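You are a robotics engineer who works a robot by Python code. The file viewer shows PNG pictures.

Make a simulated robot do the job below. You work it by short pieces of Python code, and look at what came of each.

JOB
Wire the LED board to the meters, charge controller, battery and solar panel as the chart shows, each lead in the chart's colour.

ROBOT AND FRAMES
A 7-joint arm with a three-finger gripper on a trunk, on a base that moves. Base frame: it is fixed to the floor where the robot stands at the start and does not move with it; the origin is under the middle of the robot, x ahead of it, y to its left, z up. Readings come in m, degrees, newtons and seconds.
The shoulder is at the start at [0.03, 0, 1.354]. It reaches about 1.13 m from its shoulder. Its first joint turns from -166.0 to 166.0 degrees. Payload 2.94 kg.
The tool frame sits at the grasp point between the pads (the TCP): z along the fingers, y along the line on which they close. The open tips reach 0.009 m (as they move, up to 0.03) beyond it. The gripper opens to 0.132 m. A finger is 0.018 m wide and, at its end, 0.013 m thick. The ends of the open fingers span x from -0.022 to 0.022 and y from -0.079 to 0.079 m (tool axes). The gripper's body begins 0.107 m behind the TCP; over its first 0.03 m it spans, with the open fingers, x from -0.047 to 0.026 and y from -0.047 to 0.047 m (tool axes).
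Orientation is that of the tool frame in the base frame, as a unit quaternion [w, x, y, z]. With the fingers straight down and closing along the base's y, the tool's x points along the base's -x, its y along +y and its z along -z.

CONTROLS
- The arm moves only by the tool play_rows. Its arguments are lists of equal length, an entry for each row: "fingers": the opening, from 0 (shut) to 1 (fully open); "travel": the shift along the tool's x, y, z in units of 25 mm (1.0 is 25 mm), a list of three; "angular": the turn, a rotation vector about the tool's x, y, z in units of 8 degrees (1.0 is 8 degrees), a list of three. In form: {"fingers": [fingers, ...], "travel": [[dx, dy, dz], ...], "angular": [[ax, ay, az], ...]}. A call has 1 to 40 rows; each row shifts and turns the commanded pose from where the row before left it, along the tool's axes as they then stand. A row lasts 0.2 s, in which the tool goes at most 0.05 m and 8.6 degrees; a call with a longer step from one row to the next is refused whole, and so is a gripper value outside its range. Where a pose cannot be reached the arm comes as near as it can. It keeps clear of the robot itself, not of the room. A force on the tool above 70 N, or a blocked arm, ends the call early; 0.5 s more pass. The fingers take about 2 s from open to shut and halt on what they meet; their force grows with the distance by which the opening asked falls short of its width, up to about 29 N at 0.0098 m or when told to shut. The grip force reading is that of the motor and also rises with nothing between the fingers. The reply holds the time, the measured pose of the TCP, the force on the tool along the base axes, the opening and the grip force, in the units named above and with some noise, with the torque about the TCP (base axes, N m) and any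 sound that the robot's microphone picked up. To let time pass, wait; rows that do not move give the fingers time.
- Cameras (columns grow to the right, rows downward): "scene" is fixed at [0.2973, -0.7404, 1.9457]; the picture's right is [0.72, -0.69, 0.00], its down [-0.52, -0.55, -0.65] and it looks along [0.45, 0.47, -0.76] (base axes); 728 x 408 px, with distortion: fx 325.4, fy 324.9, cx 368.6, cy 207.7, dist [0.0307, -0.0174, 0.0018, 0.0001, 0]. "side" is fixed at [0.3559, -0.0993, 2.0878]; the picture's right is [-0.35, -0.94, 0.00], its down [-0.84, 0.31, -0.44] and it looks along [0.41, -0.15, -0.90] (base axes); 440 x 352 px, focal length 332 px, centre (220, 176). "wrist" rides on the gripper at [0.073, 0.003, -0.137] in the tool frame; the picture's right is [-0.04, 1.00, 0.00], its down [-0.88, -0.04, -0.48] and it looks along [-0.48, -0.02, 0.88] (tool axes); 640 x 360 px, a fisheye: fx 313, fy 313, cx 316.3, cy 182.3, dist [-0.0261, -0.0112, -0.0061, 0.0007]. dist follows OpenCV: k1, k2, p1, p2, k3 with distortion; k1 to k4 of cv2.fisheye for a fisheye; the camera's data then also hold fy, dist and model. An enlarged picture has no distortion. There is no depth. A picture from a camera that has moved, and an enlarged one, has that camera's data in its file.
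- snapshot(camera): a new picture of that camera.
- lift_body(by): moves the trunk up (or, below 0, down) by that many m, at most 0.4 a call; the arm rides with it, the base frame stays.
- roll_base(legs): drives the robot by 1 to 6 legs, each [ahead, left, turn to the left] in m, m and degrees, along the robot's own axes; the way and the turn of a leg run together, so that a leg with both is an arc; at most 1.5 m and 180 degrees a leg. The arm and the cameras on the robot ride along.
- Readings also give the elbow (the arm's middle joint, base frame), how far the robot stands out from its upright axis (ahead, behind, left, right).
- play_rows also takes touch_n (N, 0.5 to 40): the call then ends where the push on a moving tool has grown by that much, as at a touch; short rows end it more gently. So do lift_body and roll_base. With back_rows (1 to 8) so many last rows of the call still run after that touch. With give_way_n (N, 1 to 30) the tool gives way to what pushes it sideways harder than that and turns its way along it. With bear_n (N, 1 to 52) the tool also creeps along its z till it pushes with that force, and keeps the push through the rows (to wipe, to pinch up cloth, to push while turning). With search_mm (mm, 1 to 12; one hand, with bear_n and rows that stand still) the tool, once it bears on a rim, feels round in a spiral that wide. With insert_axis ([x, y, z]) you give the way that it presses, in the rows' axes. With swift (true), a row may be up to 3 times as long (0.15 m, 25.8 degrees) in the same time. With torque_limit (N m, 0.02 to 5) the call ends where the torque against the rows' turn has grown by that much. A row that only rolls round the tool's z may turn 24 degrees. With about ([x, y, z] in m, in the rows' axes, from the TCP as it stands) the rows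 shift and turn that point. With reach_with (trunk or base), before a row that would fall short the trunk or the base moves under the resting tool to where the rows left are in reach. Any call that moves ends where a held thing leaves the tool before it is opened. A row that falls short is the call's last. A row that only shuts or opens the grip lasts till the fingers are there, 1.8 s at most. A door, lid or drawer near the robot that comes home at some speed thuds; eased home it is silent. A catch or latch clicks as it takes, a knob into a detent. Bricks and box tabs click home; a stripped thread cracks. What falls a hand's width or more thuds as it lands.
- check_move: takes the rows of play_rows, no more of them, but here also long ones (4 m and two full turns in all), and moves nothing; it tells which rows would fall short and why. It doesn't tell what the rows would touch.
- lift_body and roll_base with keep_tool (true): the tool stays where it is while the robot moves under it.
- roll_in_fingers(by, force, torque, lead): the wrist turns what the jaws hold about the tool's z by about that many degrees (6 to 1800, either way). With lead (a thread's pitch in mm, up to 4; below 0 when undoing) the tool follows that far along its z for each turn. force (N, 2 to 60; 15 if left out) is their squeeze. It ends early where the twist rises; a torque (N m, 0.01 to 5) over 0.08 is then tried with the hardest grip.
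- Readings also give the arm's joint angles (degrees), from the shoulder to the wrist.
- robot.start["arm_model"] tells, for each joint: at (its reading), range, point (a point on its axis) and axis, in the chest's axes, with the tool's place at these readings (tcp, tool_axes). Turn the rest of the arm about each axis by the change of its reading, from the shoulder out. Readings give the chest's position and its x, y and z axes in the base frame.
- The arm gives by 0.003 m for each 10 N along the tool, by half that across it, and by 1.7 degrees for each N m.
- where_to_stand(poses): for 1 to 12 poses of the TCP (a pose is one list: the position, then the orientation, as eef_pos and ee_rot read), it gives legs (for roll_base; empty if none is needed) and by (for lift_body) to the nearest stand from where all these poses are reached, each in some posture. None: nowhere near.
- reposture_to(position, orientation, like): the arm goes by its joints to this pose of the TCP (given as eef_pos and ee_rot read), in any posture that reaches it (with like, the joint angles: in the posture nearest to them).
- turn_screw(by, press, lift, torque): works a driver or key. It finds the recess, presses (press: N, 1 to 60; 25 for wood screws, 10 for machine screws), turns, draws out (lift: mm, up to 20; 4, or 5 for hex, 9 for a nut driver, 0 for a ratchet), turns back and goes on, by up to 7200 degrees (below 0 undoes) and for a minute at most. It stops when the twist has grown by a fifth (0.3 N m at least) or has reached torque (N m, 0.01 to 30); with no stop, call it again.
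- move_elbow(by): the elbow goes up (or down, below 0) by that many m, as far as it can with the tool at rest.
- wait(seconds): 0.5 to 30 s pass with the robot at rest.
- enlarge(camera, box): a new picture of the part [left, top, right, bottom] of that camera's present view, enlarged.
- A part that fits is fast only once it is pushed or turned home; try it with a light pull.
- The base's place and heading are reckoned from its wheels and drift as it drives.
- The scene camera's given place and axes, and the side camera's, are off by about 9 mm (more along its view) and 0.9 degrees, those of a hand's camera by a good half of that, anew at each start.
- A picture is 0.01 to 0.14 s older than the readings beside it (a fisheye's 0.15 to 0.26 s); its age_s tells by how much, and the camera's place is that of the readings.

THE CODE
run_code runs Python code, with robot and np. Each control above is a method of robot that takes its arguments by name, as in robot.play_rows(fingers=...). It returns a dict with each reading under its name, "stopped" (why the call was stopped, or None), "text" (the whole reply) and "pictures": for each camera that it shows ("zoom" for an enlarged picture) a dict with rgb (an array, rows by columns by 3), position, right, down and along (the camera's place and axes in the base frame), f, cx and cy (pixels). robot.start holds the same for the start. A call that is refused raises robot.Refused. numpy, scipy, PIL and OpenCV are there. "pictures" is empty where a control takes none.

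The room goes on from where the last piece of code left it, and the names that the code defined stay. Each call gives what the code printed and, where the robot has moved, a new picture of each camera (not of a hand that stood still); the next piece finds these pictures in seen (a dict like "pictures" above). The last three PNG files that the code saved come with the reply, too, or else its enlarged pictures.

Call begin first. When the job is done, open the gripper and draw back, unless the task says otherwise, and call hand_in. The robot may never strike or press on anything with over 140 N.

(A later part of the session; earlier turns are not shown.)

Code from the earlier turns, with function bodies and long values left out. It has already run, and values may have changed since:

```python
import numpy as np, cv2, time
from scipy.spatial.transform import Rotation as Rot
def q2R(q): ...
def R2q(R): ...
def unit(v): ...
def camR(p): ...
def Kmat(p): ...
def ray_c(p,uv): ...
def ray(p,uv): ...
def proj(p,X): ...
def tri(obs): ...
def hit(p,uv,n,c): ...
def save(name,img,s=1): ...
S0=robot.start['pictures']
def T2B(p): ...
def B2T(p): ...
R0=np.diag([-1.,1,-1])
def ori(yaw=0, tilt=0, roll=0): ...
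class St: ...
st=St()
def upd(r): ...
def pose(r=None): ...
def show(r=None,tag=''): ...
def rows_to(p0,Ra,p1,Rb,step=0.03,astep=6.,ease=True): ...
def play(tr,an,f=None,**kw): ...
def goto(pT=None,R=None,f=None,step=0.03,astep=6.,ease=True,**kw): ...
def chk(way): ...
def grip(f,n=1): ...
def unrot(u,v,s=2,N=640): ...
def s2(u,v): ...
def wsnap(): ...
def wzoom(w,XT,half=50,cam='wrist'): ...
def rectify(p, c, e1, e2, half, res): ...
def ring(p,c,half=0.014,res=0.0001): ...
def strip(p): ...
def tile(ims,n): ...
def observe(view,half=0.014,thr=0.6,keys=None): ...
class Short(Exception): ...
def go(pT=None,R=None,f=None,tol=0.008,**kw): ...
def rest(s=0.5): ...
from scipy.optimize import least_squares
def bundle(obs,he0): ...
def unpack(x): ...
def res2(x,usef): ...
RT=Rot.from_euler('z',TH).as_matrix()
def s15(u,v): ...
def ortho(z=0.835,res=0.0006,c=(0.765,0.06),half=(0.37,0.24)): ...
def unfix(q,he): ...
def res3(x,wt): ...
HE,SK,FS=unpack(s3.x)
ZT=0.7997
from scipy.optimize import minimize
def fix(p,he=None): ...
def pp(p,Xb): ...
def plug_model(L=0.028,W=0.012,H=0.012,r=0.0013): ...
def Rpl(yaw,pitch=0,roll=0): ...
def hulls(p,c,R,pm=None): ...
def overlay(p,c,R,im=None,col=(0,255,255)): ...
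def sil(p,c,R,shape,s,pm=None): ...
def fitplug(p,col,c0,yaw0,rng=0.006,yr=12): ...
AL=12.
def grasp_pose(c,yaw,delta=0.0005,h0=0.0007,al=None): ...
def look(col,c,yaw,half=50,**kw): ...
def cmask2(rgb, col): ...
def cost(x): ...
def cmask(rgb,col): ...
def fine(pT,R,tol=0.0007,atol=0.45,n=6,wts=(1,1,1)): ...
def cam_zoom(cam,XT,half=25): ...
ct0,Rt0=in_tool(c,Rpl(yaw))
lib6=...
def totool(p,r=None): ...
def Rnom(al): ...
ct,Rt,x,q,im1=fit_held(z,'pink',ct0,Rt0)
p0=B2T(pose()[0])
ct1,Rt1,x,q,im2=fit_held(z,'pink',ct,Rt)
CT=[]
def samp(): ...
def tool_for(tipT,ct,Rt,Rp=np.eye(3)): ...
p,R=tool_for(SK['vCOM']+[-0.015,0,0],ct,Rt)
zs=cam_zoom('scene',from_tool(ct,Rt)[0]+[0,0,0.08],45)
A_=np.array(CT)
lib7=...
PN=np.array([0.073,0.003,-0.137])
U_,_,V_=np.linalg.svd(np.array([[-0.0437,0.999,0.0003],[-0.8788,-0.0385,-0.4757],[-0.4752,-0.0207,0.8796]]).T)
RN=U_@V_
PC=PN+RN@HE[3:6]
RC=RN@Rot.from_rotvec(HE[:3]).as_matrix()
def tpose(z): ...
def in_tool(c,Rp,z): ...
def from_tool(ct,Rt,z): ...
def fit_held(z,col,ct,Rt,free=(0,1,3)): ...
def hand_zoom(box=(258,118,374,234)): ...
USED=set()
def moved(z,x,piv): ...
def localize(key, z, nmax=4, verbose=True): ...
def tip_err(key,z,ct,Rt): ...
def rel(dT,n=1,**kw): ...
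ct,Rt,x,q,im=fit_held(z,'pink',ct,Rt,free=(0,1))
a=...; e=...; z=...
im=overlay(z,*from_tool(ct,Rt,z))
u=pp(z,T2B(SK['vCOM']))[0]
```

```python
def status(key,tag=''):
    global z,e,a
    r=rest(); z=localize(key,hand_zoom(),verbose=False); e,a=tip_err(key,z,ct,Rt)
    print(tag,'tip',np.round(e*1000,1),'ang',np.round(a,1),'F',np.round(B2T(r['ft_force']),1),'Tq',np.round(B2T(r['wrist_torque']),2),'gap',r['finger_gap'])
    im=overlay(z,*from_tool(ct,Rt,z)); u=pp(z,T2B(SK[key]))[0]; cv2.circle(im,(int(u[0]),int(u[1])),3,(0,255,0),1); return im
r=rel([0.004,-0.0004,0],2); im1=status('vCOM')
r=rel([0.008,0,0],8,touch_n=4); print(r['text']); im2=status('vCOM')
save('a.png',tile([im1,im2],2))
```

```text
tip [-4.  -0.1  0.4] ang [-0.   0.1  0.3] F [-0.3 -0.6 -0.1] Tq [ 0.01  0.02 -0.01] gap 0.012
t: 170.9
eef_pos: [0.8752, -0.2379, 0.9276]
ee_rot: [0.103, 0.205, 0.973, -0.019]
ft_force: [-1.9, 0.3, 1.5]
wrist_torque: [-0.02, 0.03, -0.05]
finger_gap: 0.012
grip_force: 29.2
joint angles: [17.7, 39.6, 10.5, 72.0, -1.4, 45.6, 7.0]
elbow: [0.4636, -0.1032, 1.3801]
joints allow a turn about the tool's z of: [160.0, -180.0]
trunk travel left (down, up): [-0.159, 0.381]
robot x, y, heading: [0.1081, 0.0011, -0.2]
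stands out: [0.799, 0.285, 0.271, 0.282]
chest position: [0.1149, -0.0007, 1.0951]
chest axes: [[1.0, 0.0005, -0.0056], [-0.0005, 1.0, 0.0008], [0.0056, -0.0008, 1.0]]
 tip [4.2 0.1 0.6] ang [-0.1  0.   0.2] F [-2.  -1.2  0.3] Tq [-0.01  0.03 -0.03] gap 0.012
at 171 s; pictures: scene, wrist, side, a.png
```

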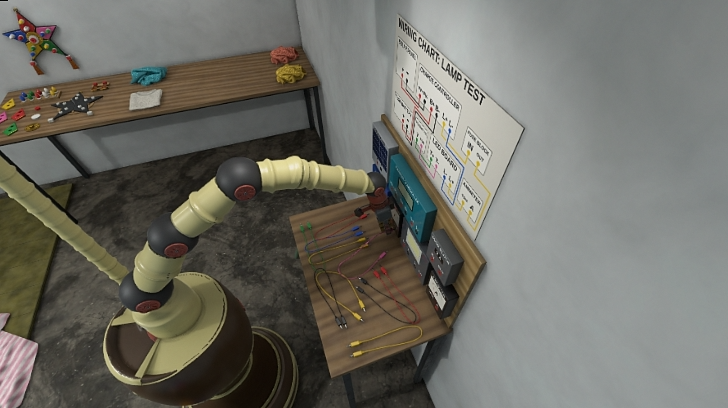

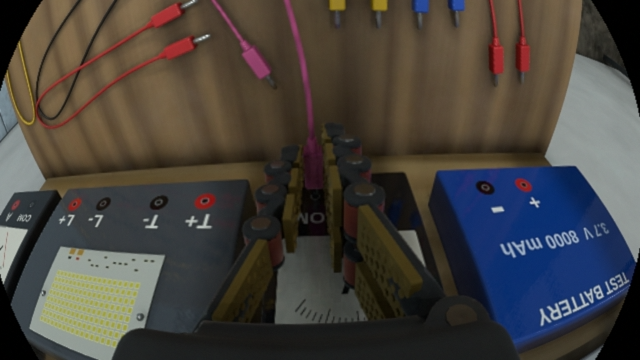

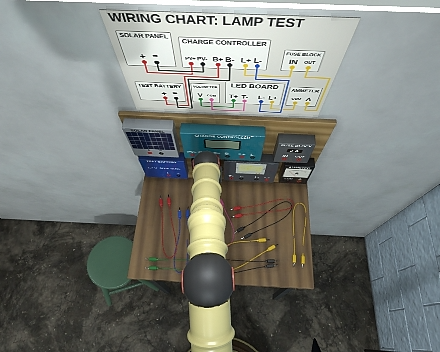

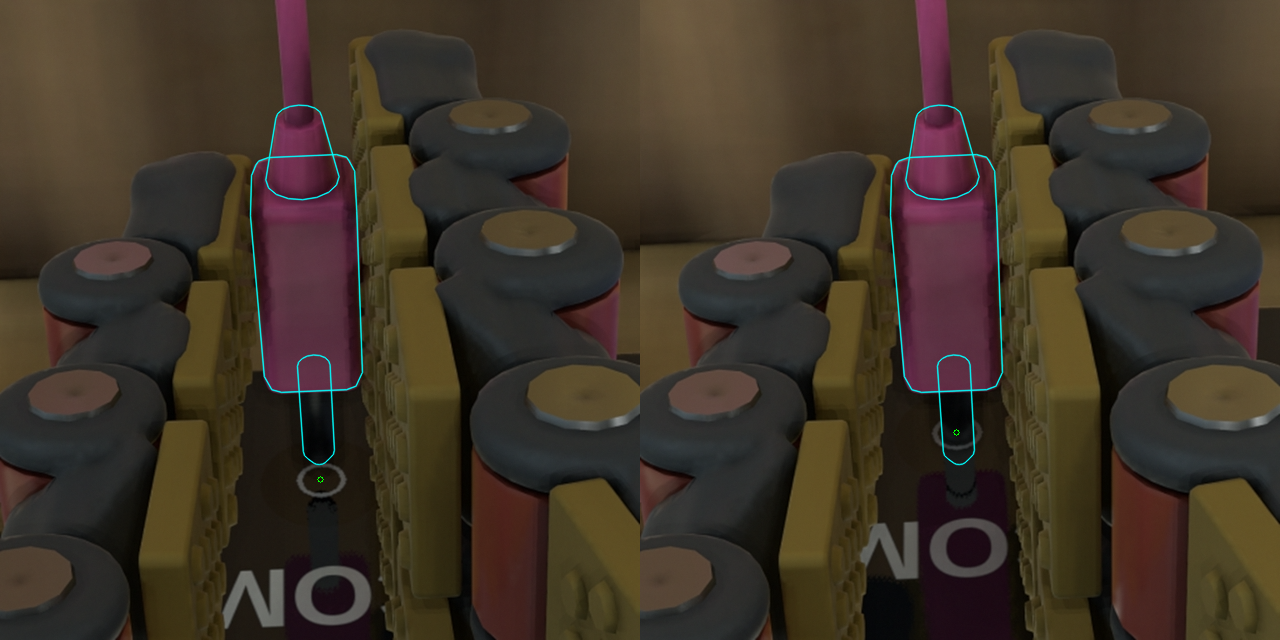

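```python
ims=[]
for i in range(6):
    r=rel([0.003,0,0],3,touch_n=12); print(r['stopped'],[l for l in r['text'].split('\n') if 'sound' in l or 'hear' in l or 'click' in l]); ims.append(status('vCOM'))
    if r['stopped'] or B2T(st.r['ft_force'])[0]<-14 or e[0]>0.0165: break
save('a.png',tile(ims[-2:],2))
zs=cam_zoom('scene',SK['vCOM']+[0,0,0.08],45); save('b.png',zs['rgb'],1.5)
print(r['text'])
```

```text
None []
 tip [7.7 0.1 0.6] ang [-0.1  0.1  0.2] F [-2.6 -2.3  2.2] Tq [-0.03 -0.03 -0.09] gap 0.012
None []
 tip [ 9.7 -0.   0.5] ang [-0.1  0.   0.2] F [-5.3 -1.8  1.3] Tq [-0.04  0.02 -0.06] gap 0.012
None []
 tip [10.8 -0.1  0.6] ang [-0.1 -0.3  0.2] F [-8.7 -1.3  3.7] Tq [-0.01  0.1  -0.08] gap 0.012
None []
 tip [11.6  0.1  0.6] ang [-0.2 -0.2  0.1] F [-10.7  -3.    3.3] Tq [-0.08  0.13 -0.09] gap 0.012
None ['heard: snap']
 tip [15.6  0.   0.6] ang [-0.1 -0.6  0.1] F [-11.3  -2.9   1.2] Tq [-0.1   0.2  -0.03] gap 0.012
None []
 tip [15.7  0.   0.6] ang [-0.1 -0.6  0.1] F [-17.7  -2.1   2.9] Tq [-0.06  0.29 -0.07] gap 0.012
t: 179.0
eef_pos: [0.8862, -0.2416, 0.9275]
ee_rot: [0.095, 0.205, 0.974, -0.021]
ft_force: [-16.2, 4.7, 2.1]
wrist_torque: [0.08, 0.3, -0.09]
finger_gap: 0.012
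grip_force: 28.4
joint angles: [17.7, 42.6, 9.3, 68.3, -1.5, 48.5, 7.0]
elbow: [0.4745, -0.107, 1.365]
joints allow a turn about the tool's z of: [160.0, -180.0]
trunk travel left (down, up): [-0.159, 0.381]
robot x, y, heading: [0.108, 0.0011, -0.2]
stands out: [0.809, 0.285, 0.272, 0.287]
chest position: [0.1127, -0.0002, 1.0946]
chest axes: [[1.0, 0.0006, -0.0032], [-0.0006, 1.0, 0.0001], [0.0032, -0.0001, 1.0]]
at 180 s; pictures: scene, wrist, side, a.png, b.png
```

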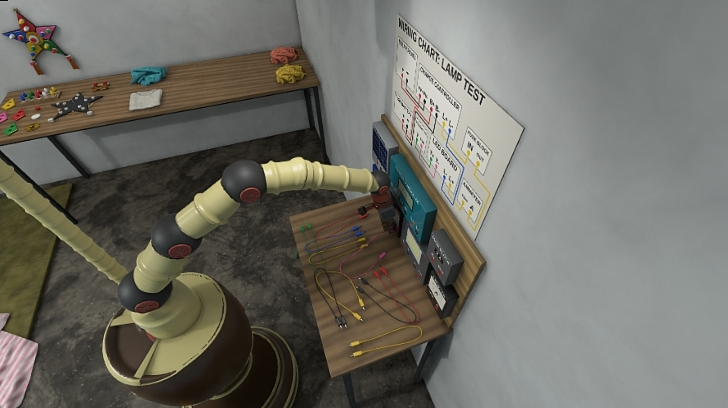

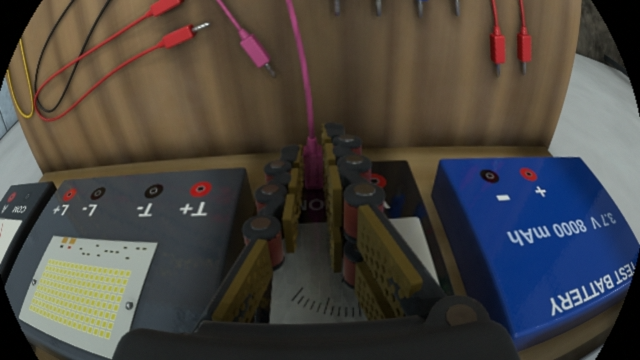

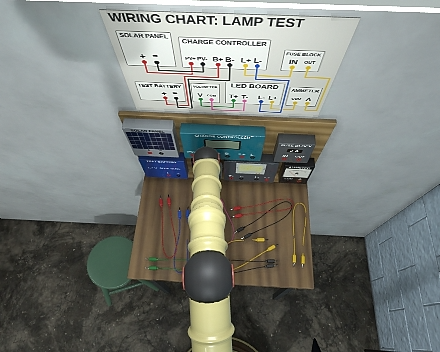

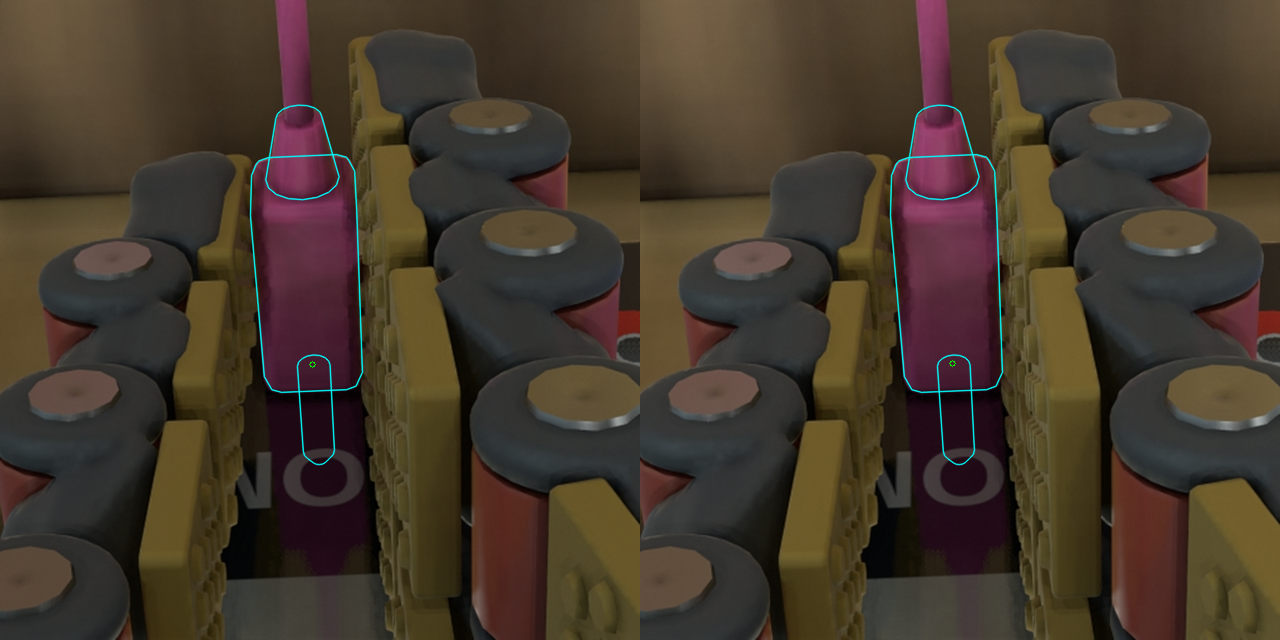

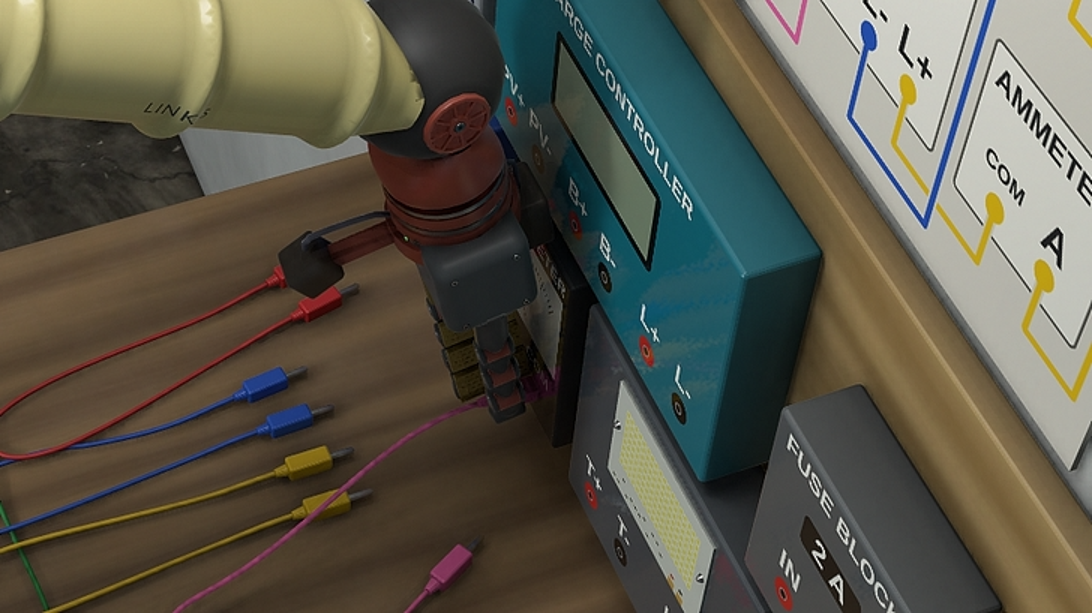

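```python
def FT(s=0.6): return B2T(rest(s)['ft_force'])
def unload(target=0.0,tol=1.2,n=5):
    for i in range(n):
        F=FT(); d=F-np.array([target,0,0])
        if abs(d[0])<tol and np.abs(d[1:]).max()<2.5: break
        rel(np.clip(d*np.array([0.00038,0.00025,0.00025]),-0.007,0.007),2)
    return F
print(unload()); status('vCOM')
print(unload(2.5,0.9)); status('vCOM')
print(unload()); status('vCOM')
grip(0.18); r=rest(); show()
im1=status('vCOM')
rel([-0.002,0,0.012],3); rel([-0.035,0,0.03],4); rest(); show()
USED.add('vCOM')
z=hand_zoom(); save('a.png',tile([im1,overlay(z,SK['vCOM']-[0.014,0,0],np.eye(3))],2))
zs=cam_zoom('scene',SK['vCOM']+[0,0,0.0],34); save('b.png',zs['rgb'],1.5)
```

```text
[ 2.666   1.3901 -0.9   ]
 tip [15.7 -0.1  0.6] ang [0.1 0.2 0.3] F [ 2.3  0.  -0.8] Tq [ 0.   -0.03 -0.01] gap 0.012
[ 2.6287 -0.2648  0.5   ]
 tip [15.7 -0.1  0.6] ang [0.1 0.2 0.3] F [ 2.2 -1.9  0.5] Tq [ 0.01 -0.02 -0.03] gap 0.012
[-0.3038  0.1942  0.3   ]
 tip [15.7 -0.1  0.6] ang [0.1 0.  0.3] F [-3.4  0.8  0.2] Tq [-0.03  0.03  0.04] gap 0.012
 t 194.5 pT [0.9093 0.1323 0.9262] yaw/roll/tilt [ 0.1  0.2 12. ] FT [-2.1 -0.8  0.6] gap 0.024 grip 0.1 stop None
 tip [15.8 -0.9  0.7] ang [0.1 0.  0.2] F [-2.6 -0.8 -0.6] Tq [0.03 0.08 0.  ] gap 0.024
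 t 198.5 pT [0.8716 0.1334 0.9704] yaw/roll/tilt [-0.1  0.2 12. ] FT [-0.1  0.5  0.9] gap 0.024 grip 0.1 stop None
at 199 s; pictures: scene, wrist, side, a.png, b.png
```

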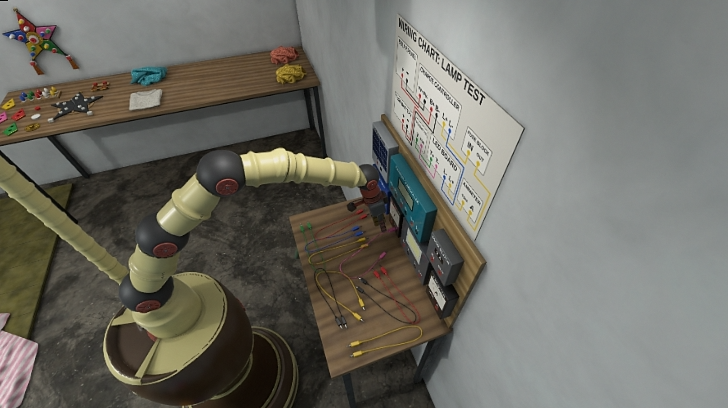

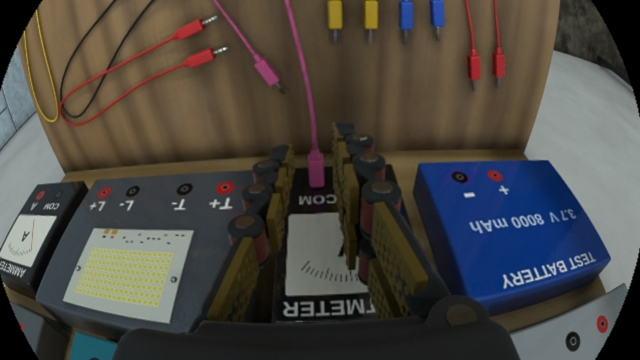

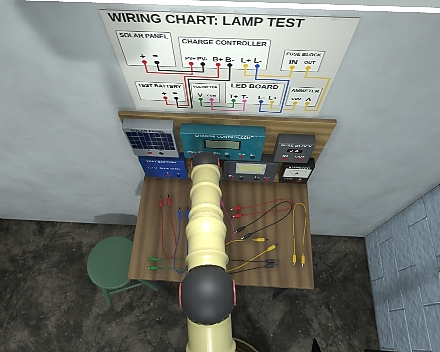

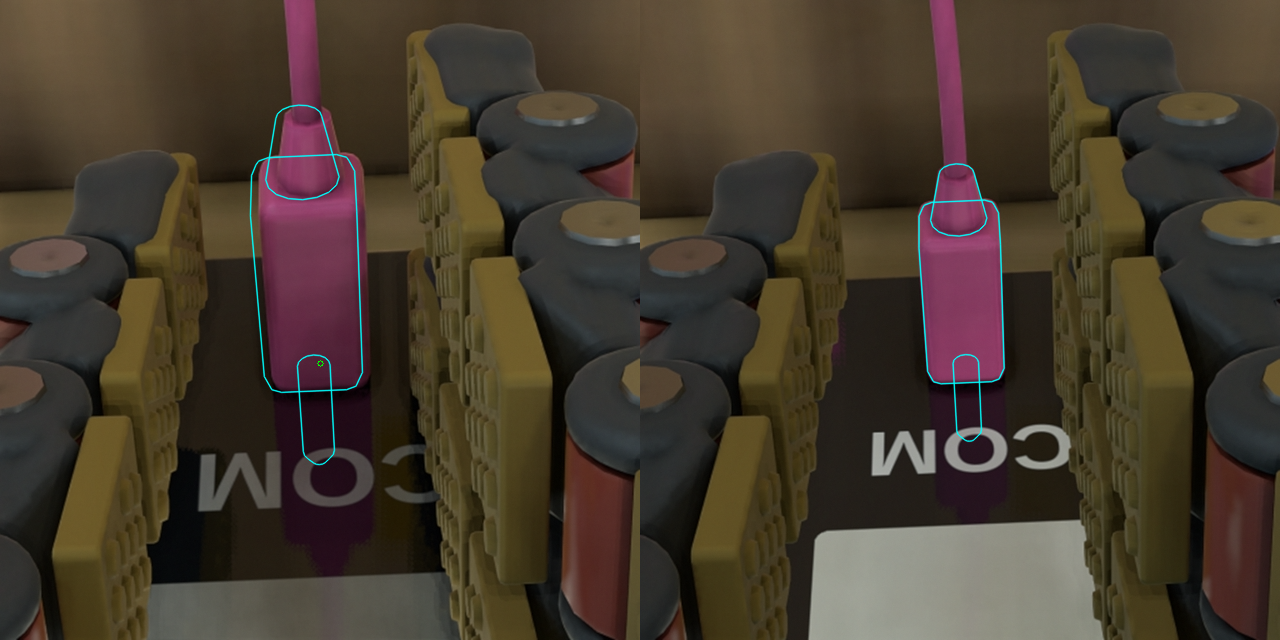

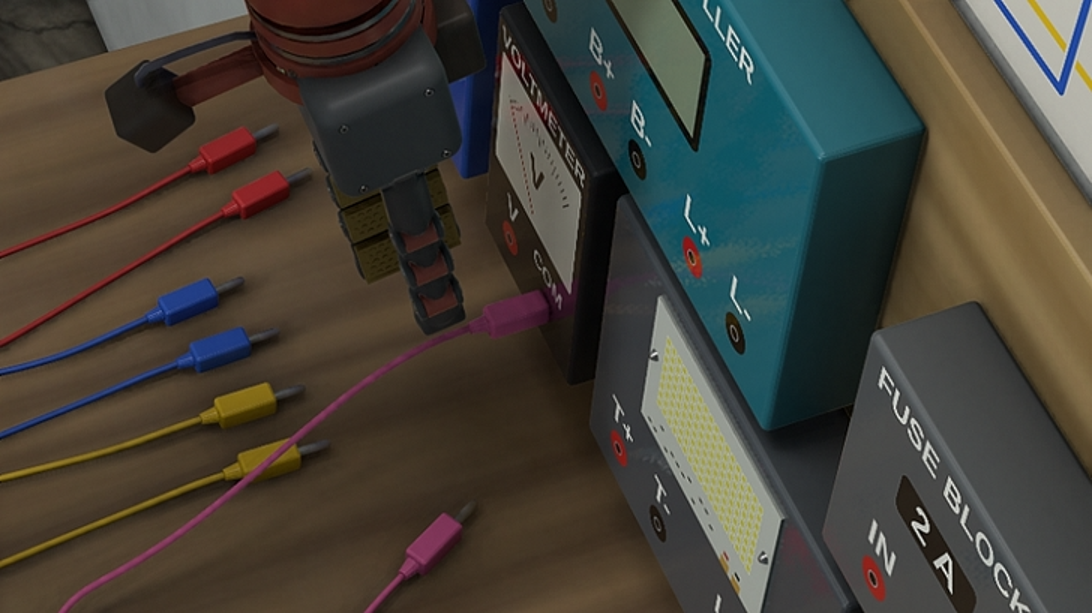

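```python
lib8 = r'''
class Bad(Exception): pass
def heard(r): return [l for l in r['text'].split('\n') if l.startswith('heard')]
_play=play
SND=[]
def play(tr,an,f=None,**kw):
    r=_play(tr,an,f,**kw); h=heard(r)
    if h: SND.append((r['t'],h)); print('   SOUND',r['t'],h)
    return r
def rest(s=0.5):
    r=upd(robot.wait(seconds=s)); h=heard(r)
    if h: SND.append((r['t'],h)); print('   SOUND',r['t'],h)
    return r
def FT(s=0.6): return B2T(rest(s)['ft_force'])
def cur():
    p,R=pose(); e=Rot.from_matrix(RT.T@R@R0).as_euler('ZXY',degrees=True); return B2T(p),e[0],-e[2]
st.yaw=0.
def travel(pT,yaw,tilt=None,step=0.025,astep=6.,f=None):
    # straight line, the yaw running through its numbers (so that the way round is chosen)
    tilt=AL if tilt is None else tilt
    p0,y0,t0=cur(); y0+=360*round((st.yaw-y0)/360); pT=np.array(pT,float)
    n=max(1,int(np.ceil(max(np.linalg.norm(pT-p0)/step,np.hypot(yaw-y0,tilt-t0)/astep))))
    w=np.ones(n) if n<3 else np.r_[0.35,0.65,np.ones(n-2),0.65,0.35]
    s=np.r_[0,np.cumsum(w)/w.sum()]; Ra=pose()[1]; tr=[];an=[]
    for i in range(len(w)):
        Rb=ori(y0+(yaw-y0)*s[i+1],t0+(tilt-t0)*s[i+1])
        tr.append((Ra.T@T2B(pT-p0)*(s[i+1]-s[i])/0.025).tolist()); an.append((np.degrees(Rot.from_matrix(Ra.T@Rb).as_rotvec())/8).tolist()); Ra=Rb
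    r=play(tr,an,f); st.yaw=cur()[1]+360*round((yaw-cur()[1])/360)
    p,R=pose(); e=np.linalg.norm(B2T(p)-pT); a=np.degrees(np.linalg.norm(Rot.from_matrix(R.T@Ra).as_rotvec()))
    if r['stopped'] or e>0.009 or a>2.5:
        print(r['text']); raise Short('err %.4f %.1f %s'%(e,a,r['stopped']))
    return r
def hover(col,c,yaw,h=0.05,f=0.4,rng=0.008):
    c=np.array([c[0],c[1],ZT+0.006]); p,R=grasp_pose(c,yaw)
    travel(p+[0,0,h],yaw,f=f); rest()
    c,y,z=look(col,c,yaw,rng=rng); 
    return c,y,overlay(z,c,Rpl(y))
DEL=0.0016
def pick(col,c,yaw,fo=0.17,delta=None,side=0.0):
    delta=DEL if delta is None else delta
    p,R=grasp_pose(c,yaw,delta); nrm=np.array([-np.sin(np.radians(yaw)),np.cos(np.radians(yaw)),0]); fw=np.array([np.cos(np.radians(yaw)),np.sin(np.radians(yaw)),0])
    grip(fo)
    travel(p+nrm*side+[0,0,0.016],yaw,step=0.012)
    def err():
        nonlocal c,yaw
        rest(); z=hand_zoom(); c,yaw,q=fitplug(z,col,c,yaw,rng=0.002,yr=0)
        pt,Rt_=tpose(z); pz=0.5*(B2T(pt)[2]+cur()[0][2])
        e=grasp_pose(c,yaw,delta)[0]+nrm*side-B2T(pt); e[2]=p[2]-pz
        return e,z,q
    e,z,q=err()
    if q<0.8 or np.abs(e[:2]).max()>0.005: save('a.png',overlay(z,c,Rpl(yaw))); raise Bad('pick look %s %.2f'%(e,q))
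    rel([e[0],e[1],0]); rel([0,0,e[2]+0.003],3,touch_n=4)
    if st.r['stopped']: save('a.png',hand_zoom()['rgb']); show(); raise Bad('early touch')
    for k in range(3):
        e,z,q=err()
        if abs(e@fw)>0.0006 or abs(e@nrm)>0.001: rel([e[0]*0.9,e[1]*0.9,0])
        r=rel([0,0,-0.008],10,touch_n=2.5)
        if not r['stopped']: show(); raise Bad('no table')
        e,z,q=err()
        # the table fixes the height: take it out of the picture's reading
        pt,Rt_=tpose(z); dz=(p[2]-0.001)-B2T(pt)[2]; z=dict(z,position=z['position']+[0,0,dz])
        c,yaw,q=fitplug(z,col,c,yaw,rng=0.002,yr=0); e=grasp_pose(c,yaw,delta)[0]+nrm*side-B2T(tpose(z)[0])
        print('at table: along %.1f across %.1f dz %.1f eefz %.4f fill %.2f'%(e@fw*1000,e@nrm*1000,dz*1000,cur()[0][2],q))
        if abs(e@fw)<0.001 and abs(e@nrm)<0.002: break
        if k<2: rel([0,0,0.004],2)
    ct,Rt=in_tool(c,Rpl(yaw),z); ct[1]=0; Rt=Rnom(AL)
    r=grip(0.0); print('gap',r['finger_gap'],'grip',r['grip_force'],'F',B2T(r['ft_force']).round(1))
    rel([0,0,0.006],3); rel([0,0,0.02],3); r=rest()
    z=hand_zoom(); ct,Rt,x,q,im=fit_held(z,col,ct,Rt,free=(0,1)); print('held',ct,x.round(1),round(q,2),'gap',r['finger_gap'])
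    st.ct,st.Rt,st.col=ct,Rt,col
    if not 0.0095<r['finger_gap']<0.0135 or q<0.6: save('a.png',im); raise Bad('grip')
    return im
def tool_for(tipT,Rp=np.eye(3)):
    R=RT@Rp@st.Rt.T; return np.array(tipT)-B2T(R@(st.ct+st.Rt@np.array([0.030,0,0]))),R
def status(key,tag='',nmax=4):
    r=rest(); z=localize(key,hand_zoom(),nmax=nmax,verbose=False); e,a=tip_err(key,z,st.ct,st.Rt); F=B2T(r['ft_force'])
    print(tag,'tip',np.round(e*1000,1),'ang',np.round(a,1),'F',np.round(F,1),'Tq',np.round(B2T(r['wrist_torque']),2),'gap',r['finger_gap'])
    im=overlay(z,*from_tool(st.ct,st.Rt,z)); u=pp(z,T2B(SK[key]))[0]; cv2.circle(im,(int(u[0]),int(u[1])),3,(0,255,0),1)
    st.e,st.F,st.z=e,F,z
    return e,F,im
def unload(target=0.0,tol=1.3,n=5):
    for i in range(n):
        F=FT(0.8); d=F-np.array([target,0,0])
        if abs(d[0])<tol and np.abs(d[1:]).max()<2.5: break
        rel(np.clip(d*np.array([0.00034,0.0002,0.0002]),-0.007,0.007),2)
    return F
ZB=0.0
def align(key):
    p,R=tool_for(SK[key]+[-0.016,0,0]); go(p,R,step=0.008,astep=3); rest()
    z=hand_zoom(); st.ct,st.Rt,x,q,im=fit_held(z,st.col,st.ct,st.Rt,free=(0,1)); print('in hand',x.round(1),round(q,2))
    if np.abs(x).max()>1.2: save('a.png',im); raise Bad('plug moved in the hand')
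    e,F,im=status(key,'far')
    if np.abs(e[1:]).max()>0.006: save('a.png',im); raise Bad('far off')
    for i in range(5):
        g=1.0 if i==0 else 0.75
        rel([-0.004-e[0] if abs(e[0]+0.004)>0.001 else 0,-e[1]*g,(ZB-e[2])*g],3 if i==0 else 1)
        e,F,im=status(key,'near')
        if abs(e[1])<0.00045 and abs(e[2]-ZB)<0.00045: break
    return im
def push(key):
    n0=len(SND); e=st.e
    r=rel([0.004-e[0],0,0],8,touch_n=5); e,F,im=status(key,'enter')
    if e[0]<0.002: save('a.png',im); raise Bad('not in the hole')
    r=rel([0.006,F[1]*0.0002,F[2]*0.0002],4); F=FT()
    for i in range(10):
        if (len(SND)>n0 and F[0]<-13) or F[0]<-24: break
        r=rel([0.0025,F[1]*0.0001,F[2]*0.0001],3); F=FT()
    e,F,im=status(key,'seat')
    if not any('snap' in h[1][0] for h in SND[n0:]) or e[0]<0.0148: save('a.png',im); raise Bad('no snap')
    return im
def release(key,fo=0.17):
    unload(2.5,1.2); e,F,im=status(key,'pull')
    if e[0]<0.0148: save('a.png',im); raise Bad('came out')
    unload(0.5,1.5,2); grip(fo); USED.add(key)
    rel([-0.003,0,0.012],3); rel([-0.03,0,0.03],4); rest()
    z=localize(key,hand_zoom(),verbose=False)
    return overlay(z,SK[key]-[0.014,0,0],np.eye(3))
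'''
open('lib8.py','w').write(lib8); exec(lib8)
travel([0.80,0.06,1.0],0,f=0.5); rest()
def local(c,half=(0.16,0.12),res=0.0003,z=None):
    w=wsnap(); zz=ZT+0.006 if z is None else z
    im=rectify(fix(w),[c[0],c[1],zz],[0,-1,0],[-1,0,0],half,res)
    zo=fix(wzoom(w,[c[0],c[1],zz],130)); i2=rectify(zo,[c[0],c[1],zz],[0,-1,0],[-1,0,0],half,res)
    m=rectify(dict(zo,rgb=np.full(zo['rgb'].shape,255,np.uint8)),[c[0],c[1],zz],[0,-1,0],[-1,0,0],half,res)[...,0]
    m=cv2.erode(m,np.ones((5,5),np.uint8))==255; im[m]=i2[m]; im=im.copy(); n2,n1=(im.shape[0]-1)//2,(im.shape[1]-1)//2
    for x in np.arange(0.5,1.01,0.02):
        v=int(round(n2-(x-c[0])/res)); cv2.putText(im,'%.2f'%x,(2,v+4),0,0.45,(255,255,255),1)
        for y in np.arange(-0.3,0.45,0.02):
            u=int(round(n1-(y-c[1])/res)); cv2.circle(im,(u,v),1,(255,255,255),-1)
    for y in np.arange(-0.3,0.45,0.02):
        u=int(round(n1-(y-c[1])/res)); cv2.putText(im,'%.2f'%y,(u-18,im.shape[0]-5),0,0.45,(255,255,255),1)
    return im
save('a.png',local([0.80,0.08]))
```

```text
at 201 s; pictures: scene, wrist, side, a.png
```

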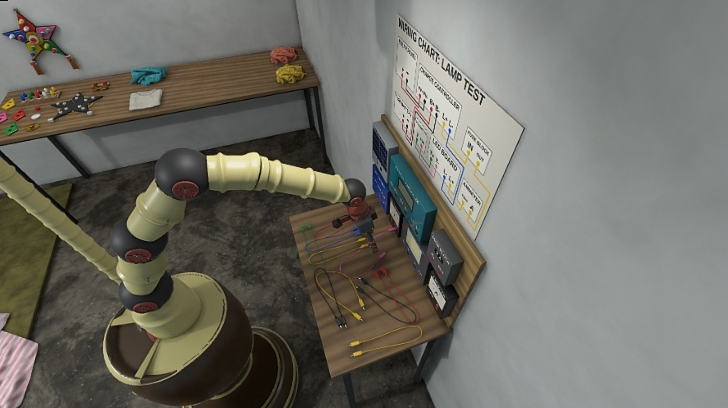

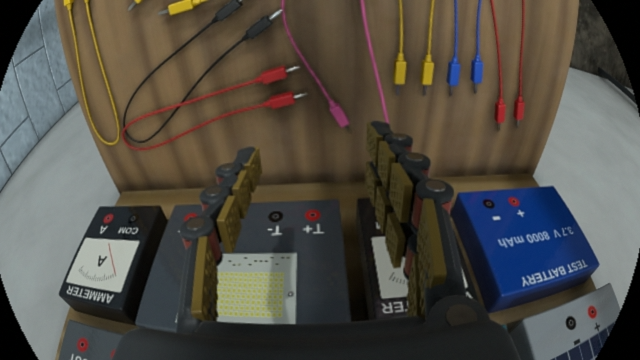

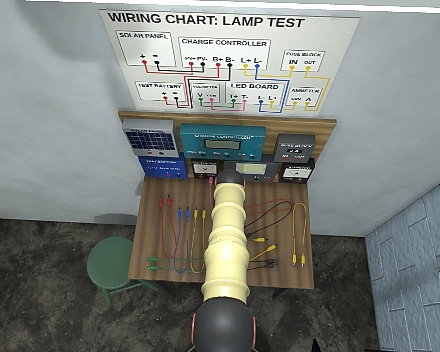

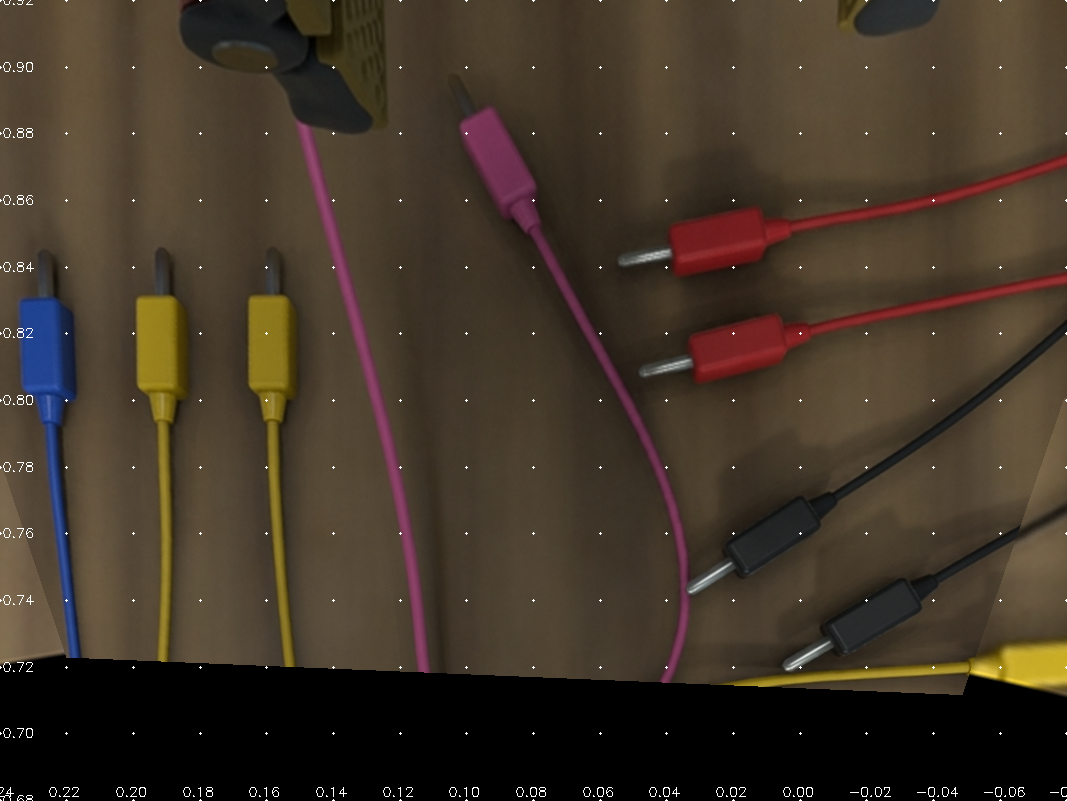

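```python
c,yaw,im0=hover('pink',[0.871,0.091],26,f=0.3)
im1=pick('pink',c,yaw); show()
save('a.png',tile([im0,im1],2))
```

```text
plug pink [0.8707 0.0904 0.8057] 28.4 fill 0.985
at table: along 0.0 across -0.1 dz -0.8 eefz 0.8325 fill 0.96
gap 0.012 grip 28.2 F [-0.8  0.3 -0.8]
held [-0.0103 -0.      0.03  ] [ 1.1 -0. ] 0.84 gap 0.012
 t 215.2 pT [0.8559 0.0834 0.8598] yaw/roll/tilt [28.3 -0.3 12. ] FT [-0.7  0.1  0.8] gap 0.012 grip 29.3 stop None
at 215 s; pictures: scene, wrist, side, a.png
```

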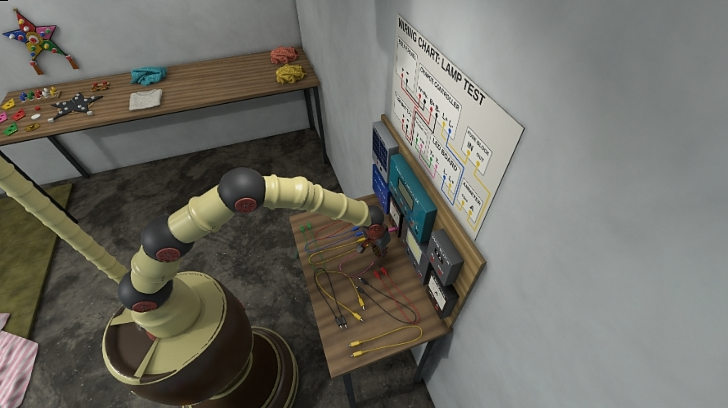

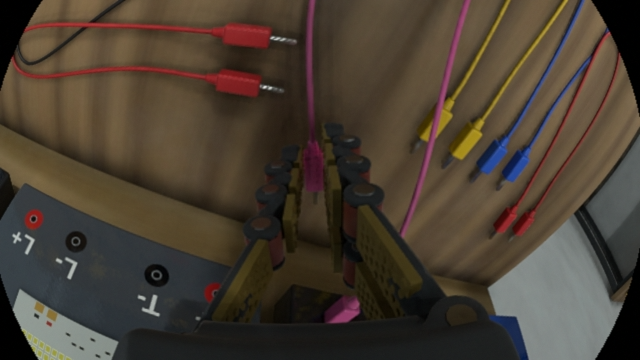

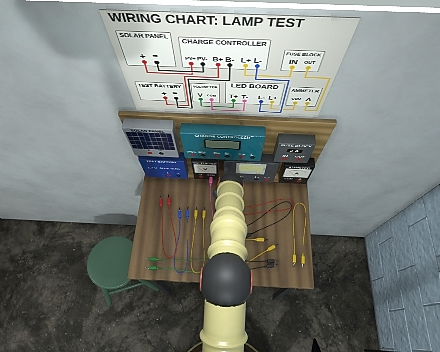

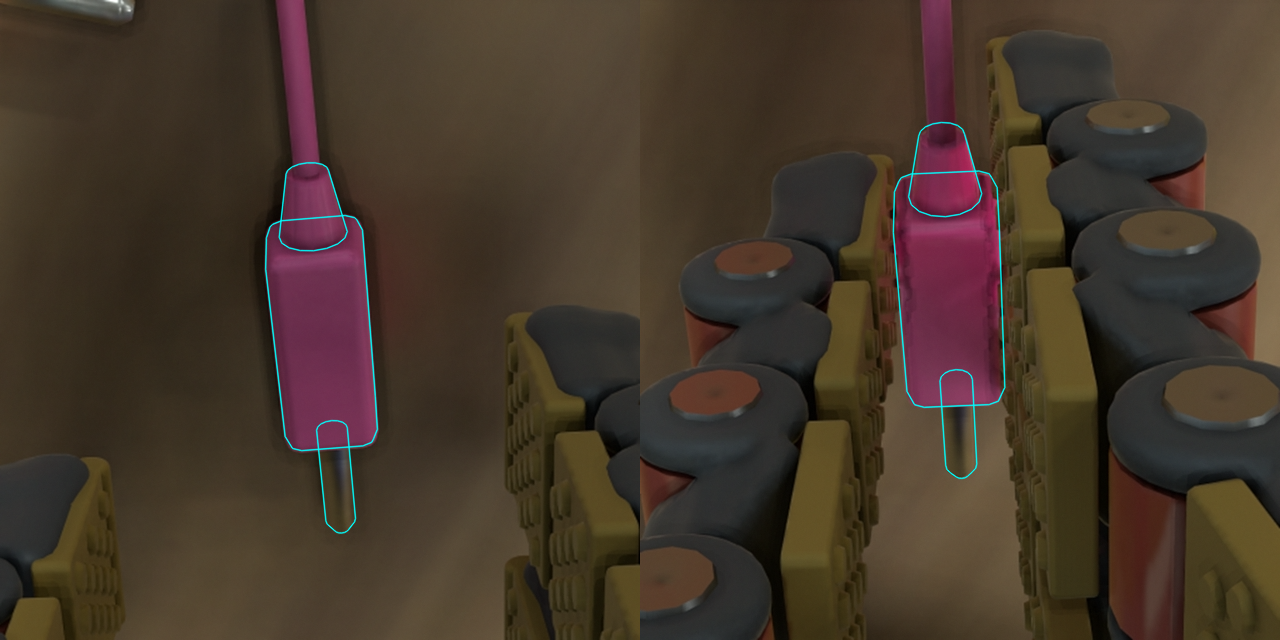

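```python
key='T-'
p,R=tool_for(SK[key]+[-0.04,0,0]); travel([0.85,0.07,p[2]],20,step=0.015); travel(p,0,step=0.015,astep=4)
im0=align(key); im1=push(key)
save('a.png',tile([im0,im1],2))
```

```text
in hand [-0.1 -0. ] 0.91
far tip [-17.9   0.5   1.2] ang [ 0.1  0.2 -0.3] F [-0.3  0.4  0.2] Tq [ 0.01  0.01 -0.03] gap 0.012
near tip [-4.   0.1  0. ] ang [ 0.1 -0.  -0.3] F [ 0.4 -0.2 -0.5] Tq [0.   0.   0.03] gap 0.012
enter tip [2.4 0.2 1.3] ang [ 0.3  0.4 -0.2] F [0.5 1.9 3.1] Tq [ 0.07 -0.16  0.08] gap 0.012
   SOUND 233.2 ['heard: snap']
seat tip [14.9  0.3  1.1] ang [ 0.2 -0.6 -0.3] F [-13.9   0.1   2.5] Tq [0.   0.24 0.03] gap 0.012
at 237 s; pictures: scene, wrist, side, a.png
```

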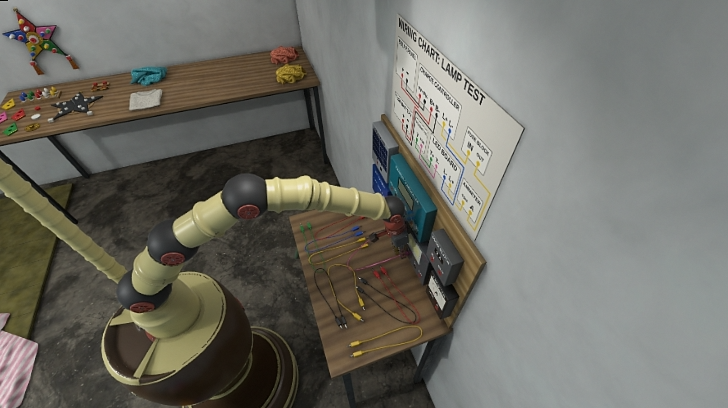

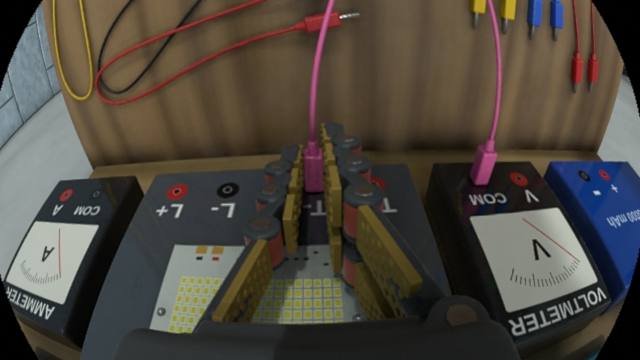

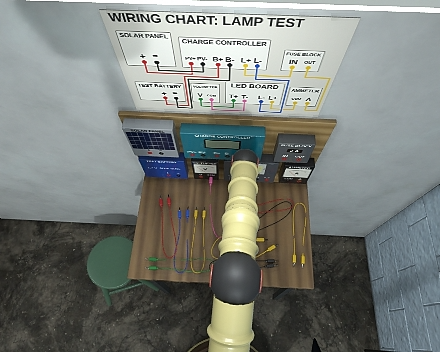

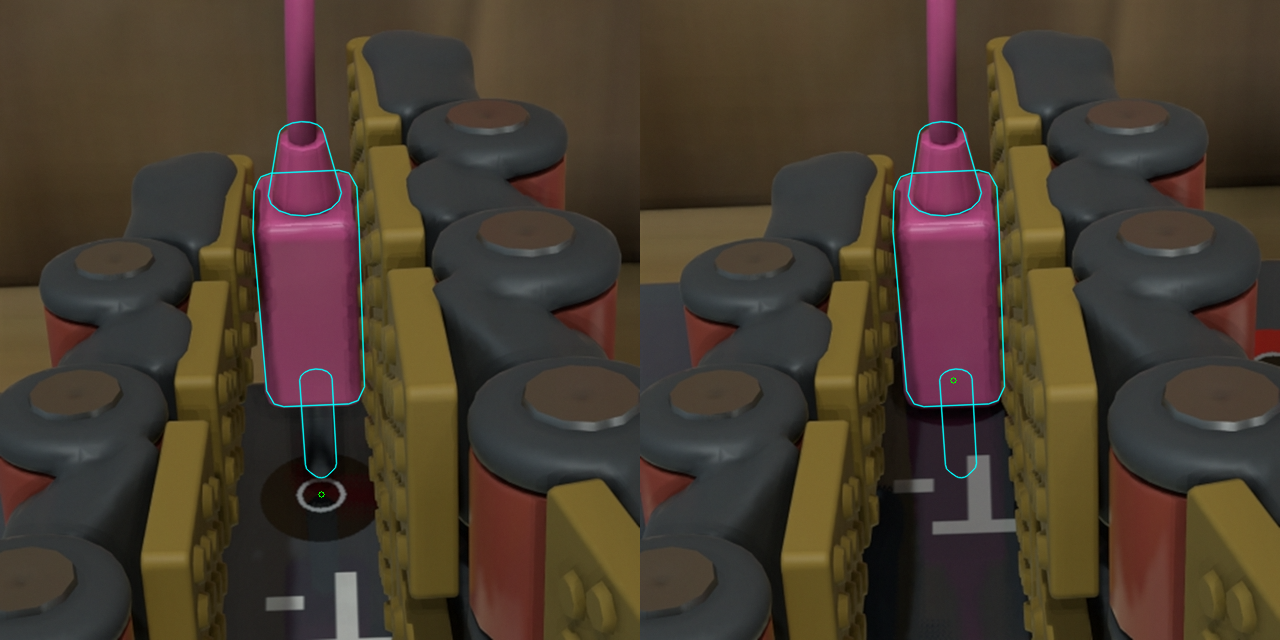

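```python
lib9 = r'''
ZB=0.0008
def depth(e): return e[0]+0.9*e[2]
def push(key):
    n0=len(SND); e=st.e
    r=rel([0.004-e[0],0,0],8,touch_n=6); e,F,im=status(key,'enter')
    if depth(e)<0.002: save('a.png',im); raise Bad('not in the hole')
    r=rel([0.006,F[1]*0.0002,F[2]*0.0002],4); F=FT()
    for i in range(10):
        if (len(SND)>n0 and F[0]<-13) or F[0]<-24: break
        r=rel([0.0025,F[1]*0.0001,F[2]*0.0001],3); F=FT()
    e,F,im=status(key,'seat'); print('depth %.1f'%(depth(e)*1000))
    if not any('snap' in h[1][0] for h in SND[n0:]) or depth(e)<0.015: save('a.png',im); raise Bad('no snap')
    return im
def release(key,fo=0.17):
    unload(2.5,1.2); e,F,im=status(key,'pull')
    if depth(e)<0.015: save('a.png',im); raise Bad('came out')
    unload(0.5,1.5,2); grip(fo); USED.add(key)
    rel([-0.003,0,0.012],3); rel([-0.03,0,0.03],4); rest()
    z=localize(key,hand_zoom(),verbose=False)
    return overlay(z,SK[key]-[0.014,0,0],np.eye(3))
def survey(name='b.png'):
    # two looks with the fingers open and shut cover the whole table; the shut one hides only the middle strip
    travel([0.70,0.06,1.15],0,-12,f=1.0); rest()
    a=ortho(ZT+0.004,c=(0.78,0.07),half=(0.39,0.25),res=0.00062)
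    grip(0.0); rest()
    b=ortho(ZT+0.004,c=(0.78,0.07),half=(0.39,0.25),res=0.00062)
    W=a.shape[1]; out=b.copy(); out[:,int(W*0.31):int(W*0.735)]=a[:,int(W*0.31):int(W*0.735)]
    grip(0.3); save(name,out); return out
'''
open('lib9.py','w').write(lib9); exec(lib9)
im=release(key); save('a.png',im)
travel([0.80,0.02,1.05],0); om=survey()
```

```text
pull tip [14.9  0.5  1.4] ang [ 0.3  0.2 -0.2] F [-0.3  2.7  2. ] Tq [ 0.04 -0.08  0.08] gap 0.012
at 259 s; pictures: scene, wrist, side, a.png, b.png
```

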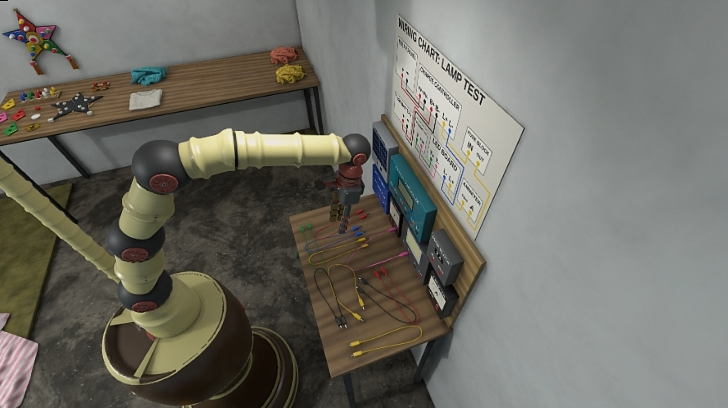

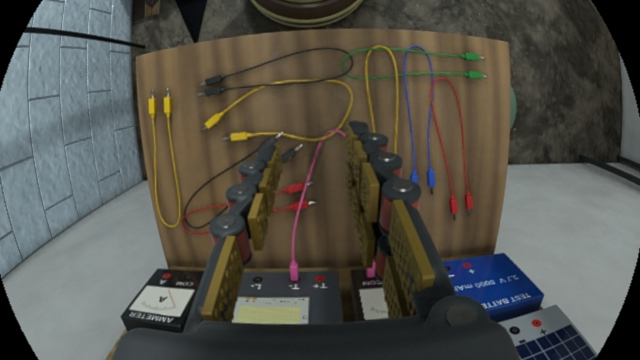

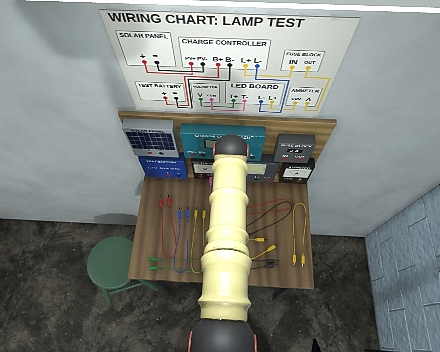

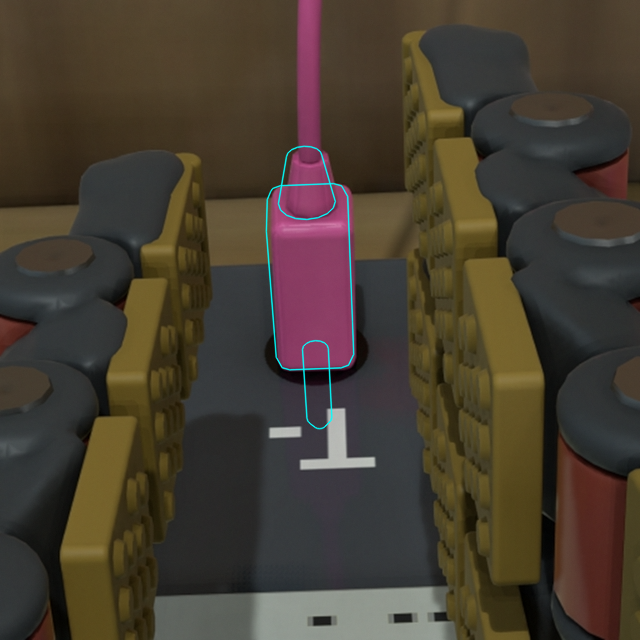

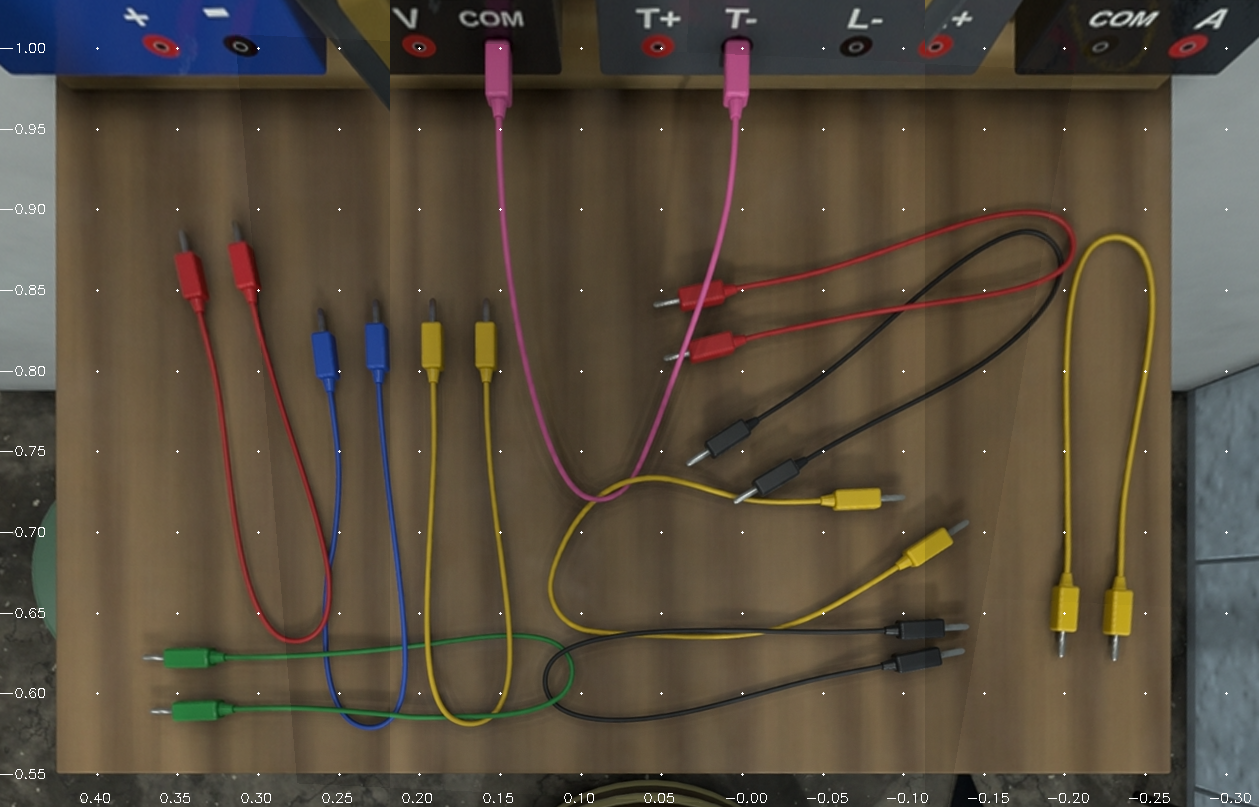

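```python
travel([0.66,0.18,1.0],0,-12,f=1.0); rest(); show(); print(st.r['joint angles'])
w=wsnap()
def top(c,half=40,h=0.04,w=None):
    w=w or wsnap(); z=fix(wzoom(w,[c[0],c[1],ZT+0.003],half)); return rectify(z,[c[0],c[1],ZT+0.003],[0,-1,0],[-1,0,0],h,h/300)
ims=[top(c,48,0.042,w) for c in [(0.61,0.232),(0.61,0.168),(0.615,0.105),(0.665,0.262),(0.72,0.085),(0.64,0.06)]]
save('a.png',tile(ims,3))
```

```text
t 262.7 pT [0.6596 0.182  0.9993] yaw/roll/tilt [ -0.1   0.5 -12.2] FT [-0.4 -0.3  0.1] gap 0.1315 grip 0.0 stop None
[12.1, 19.0, 15.9, 90.6, 3.2, 66.0, 10.1]
at 263 s; pictures: scene, wrist, side, a.png
```

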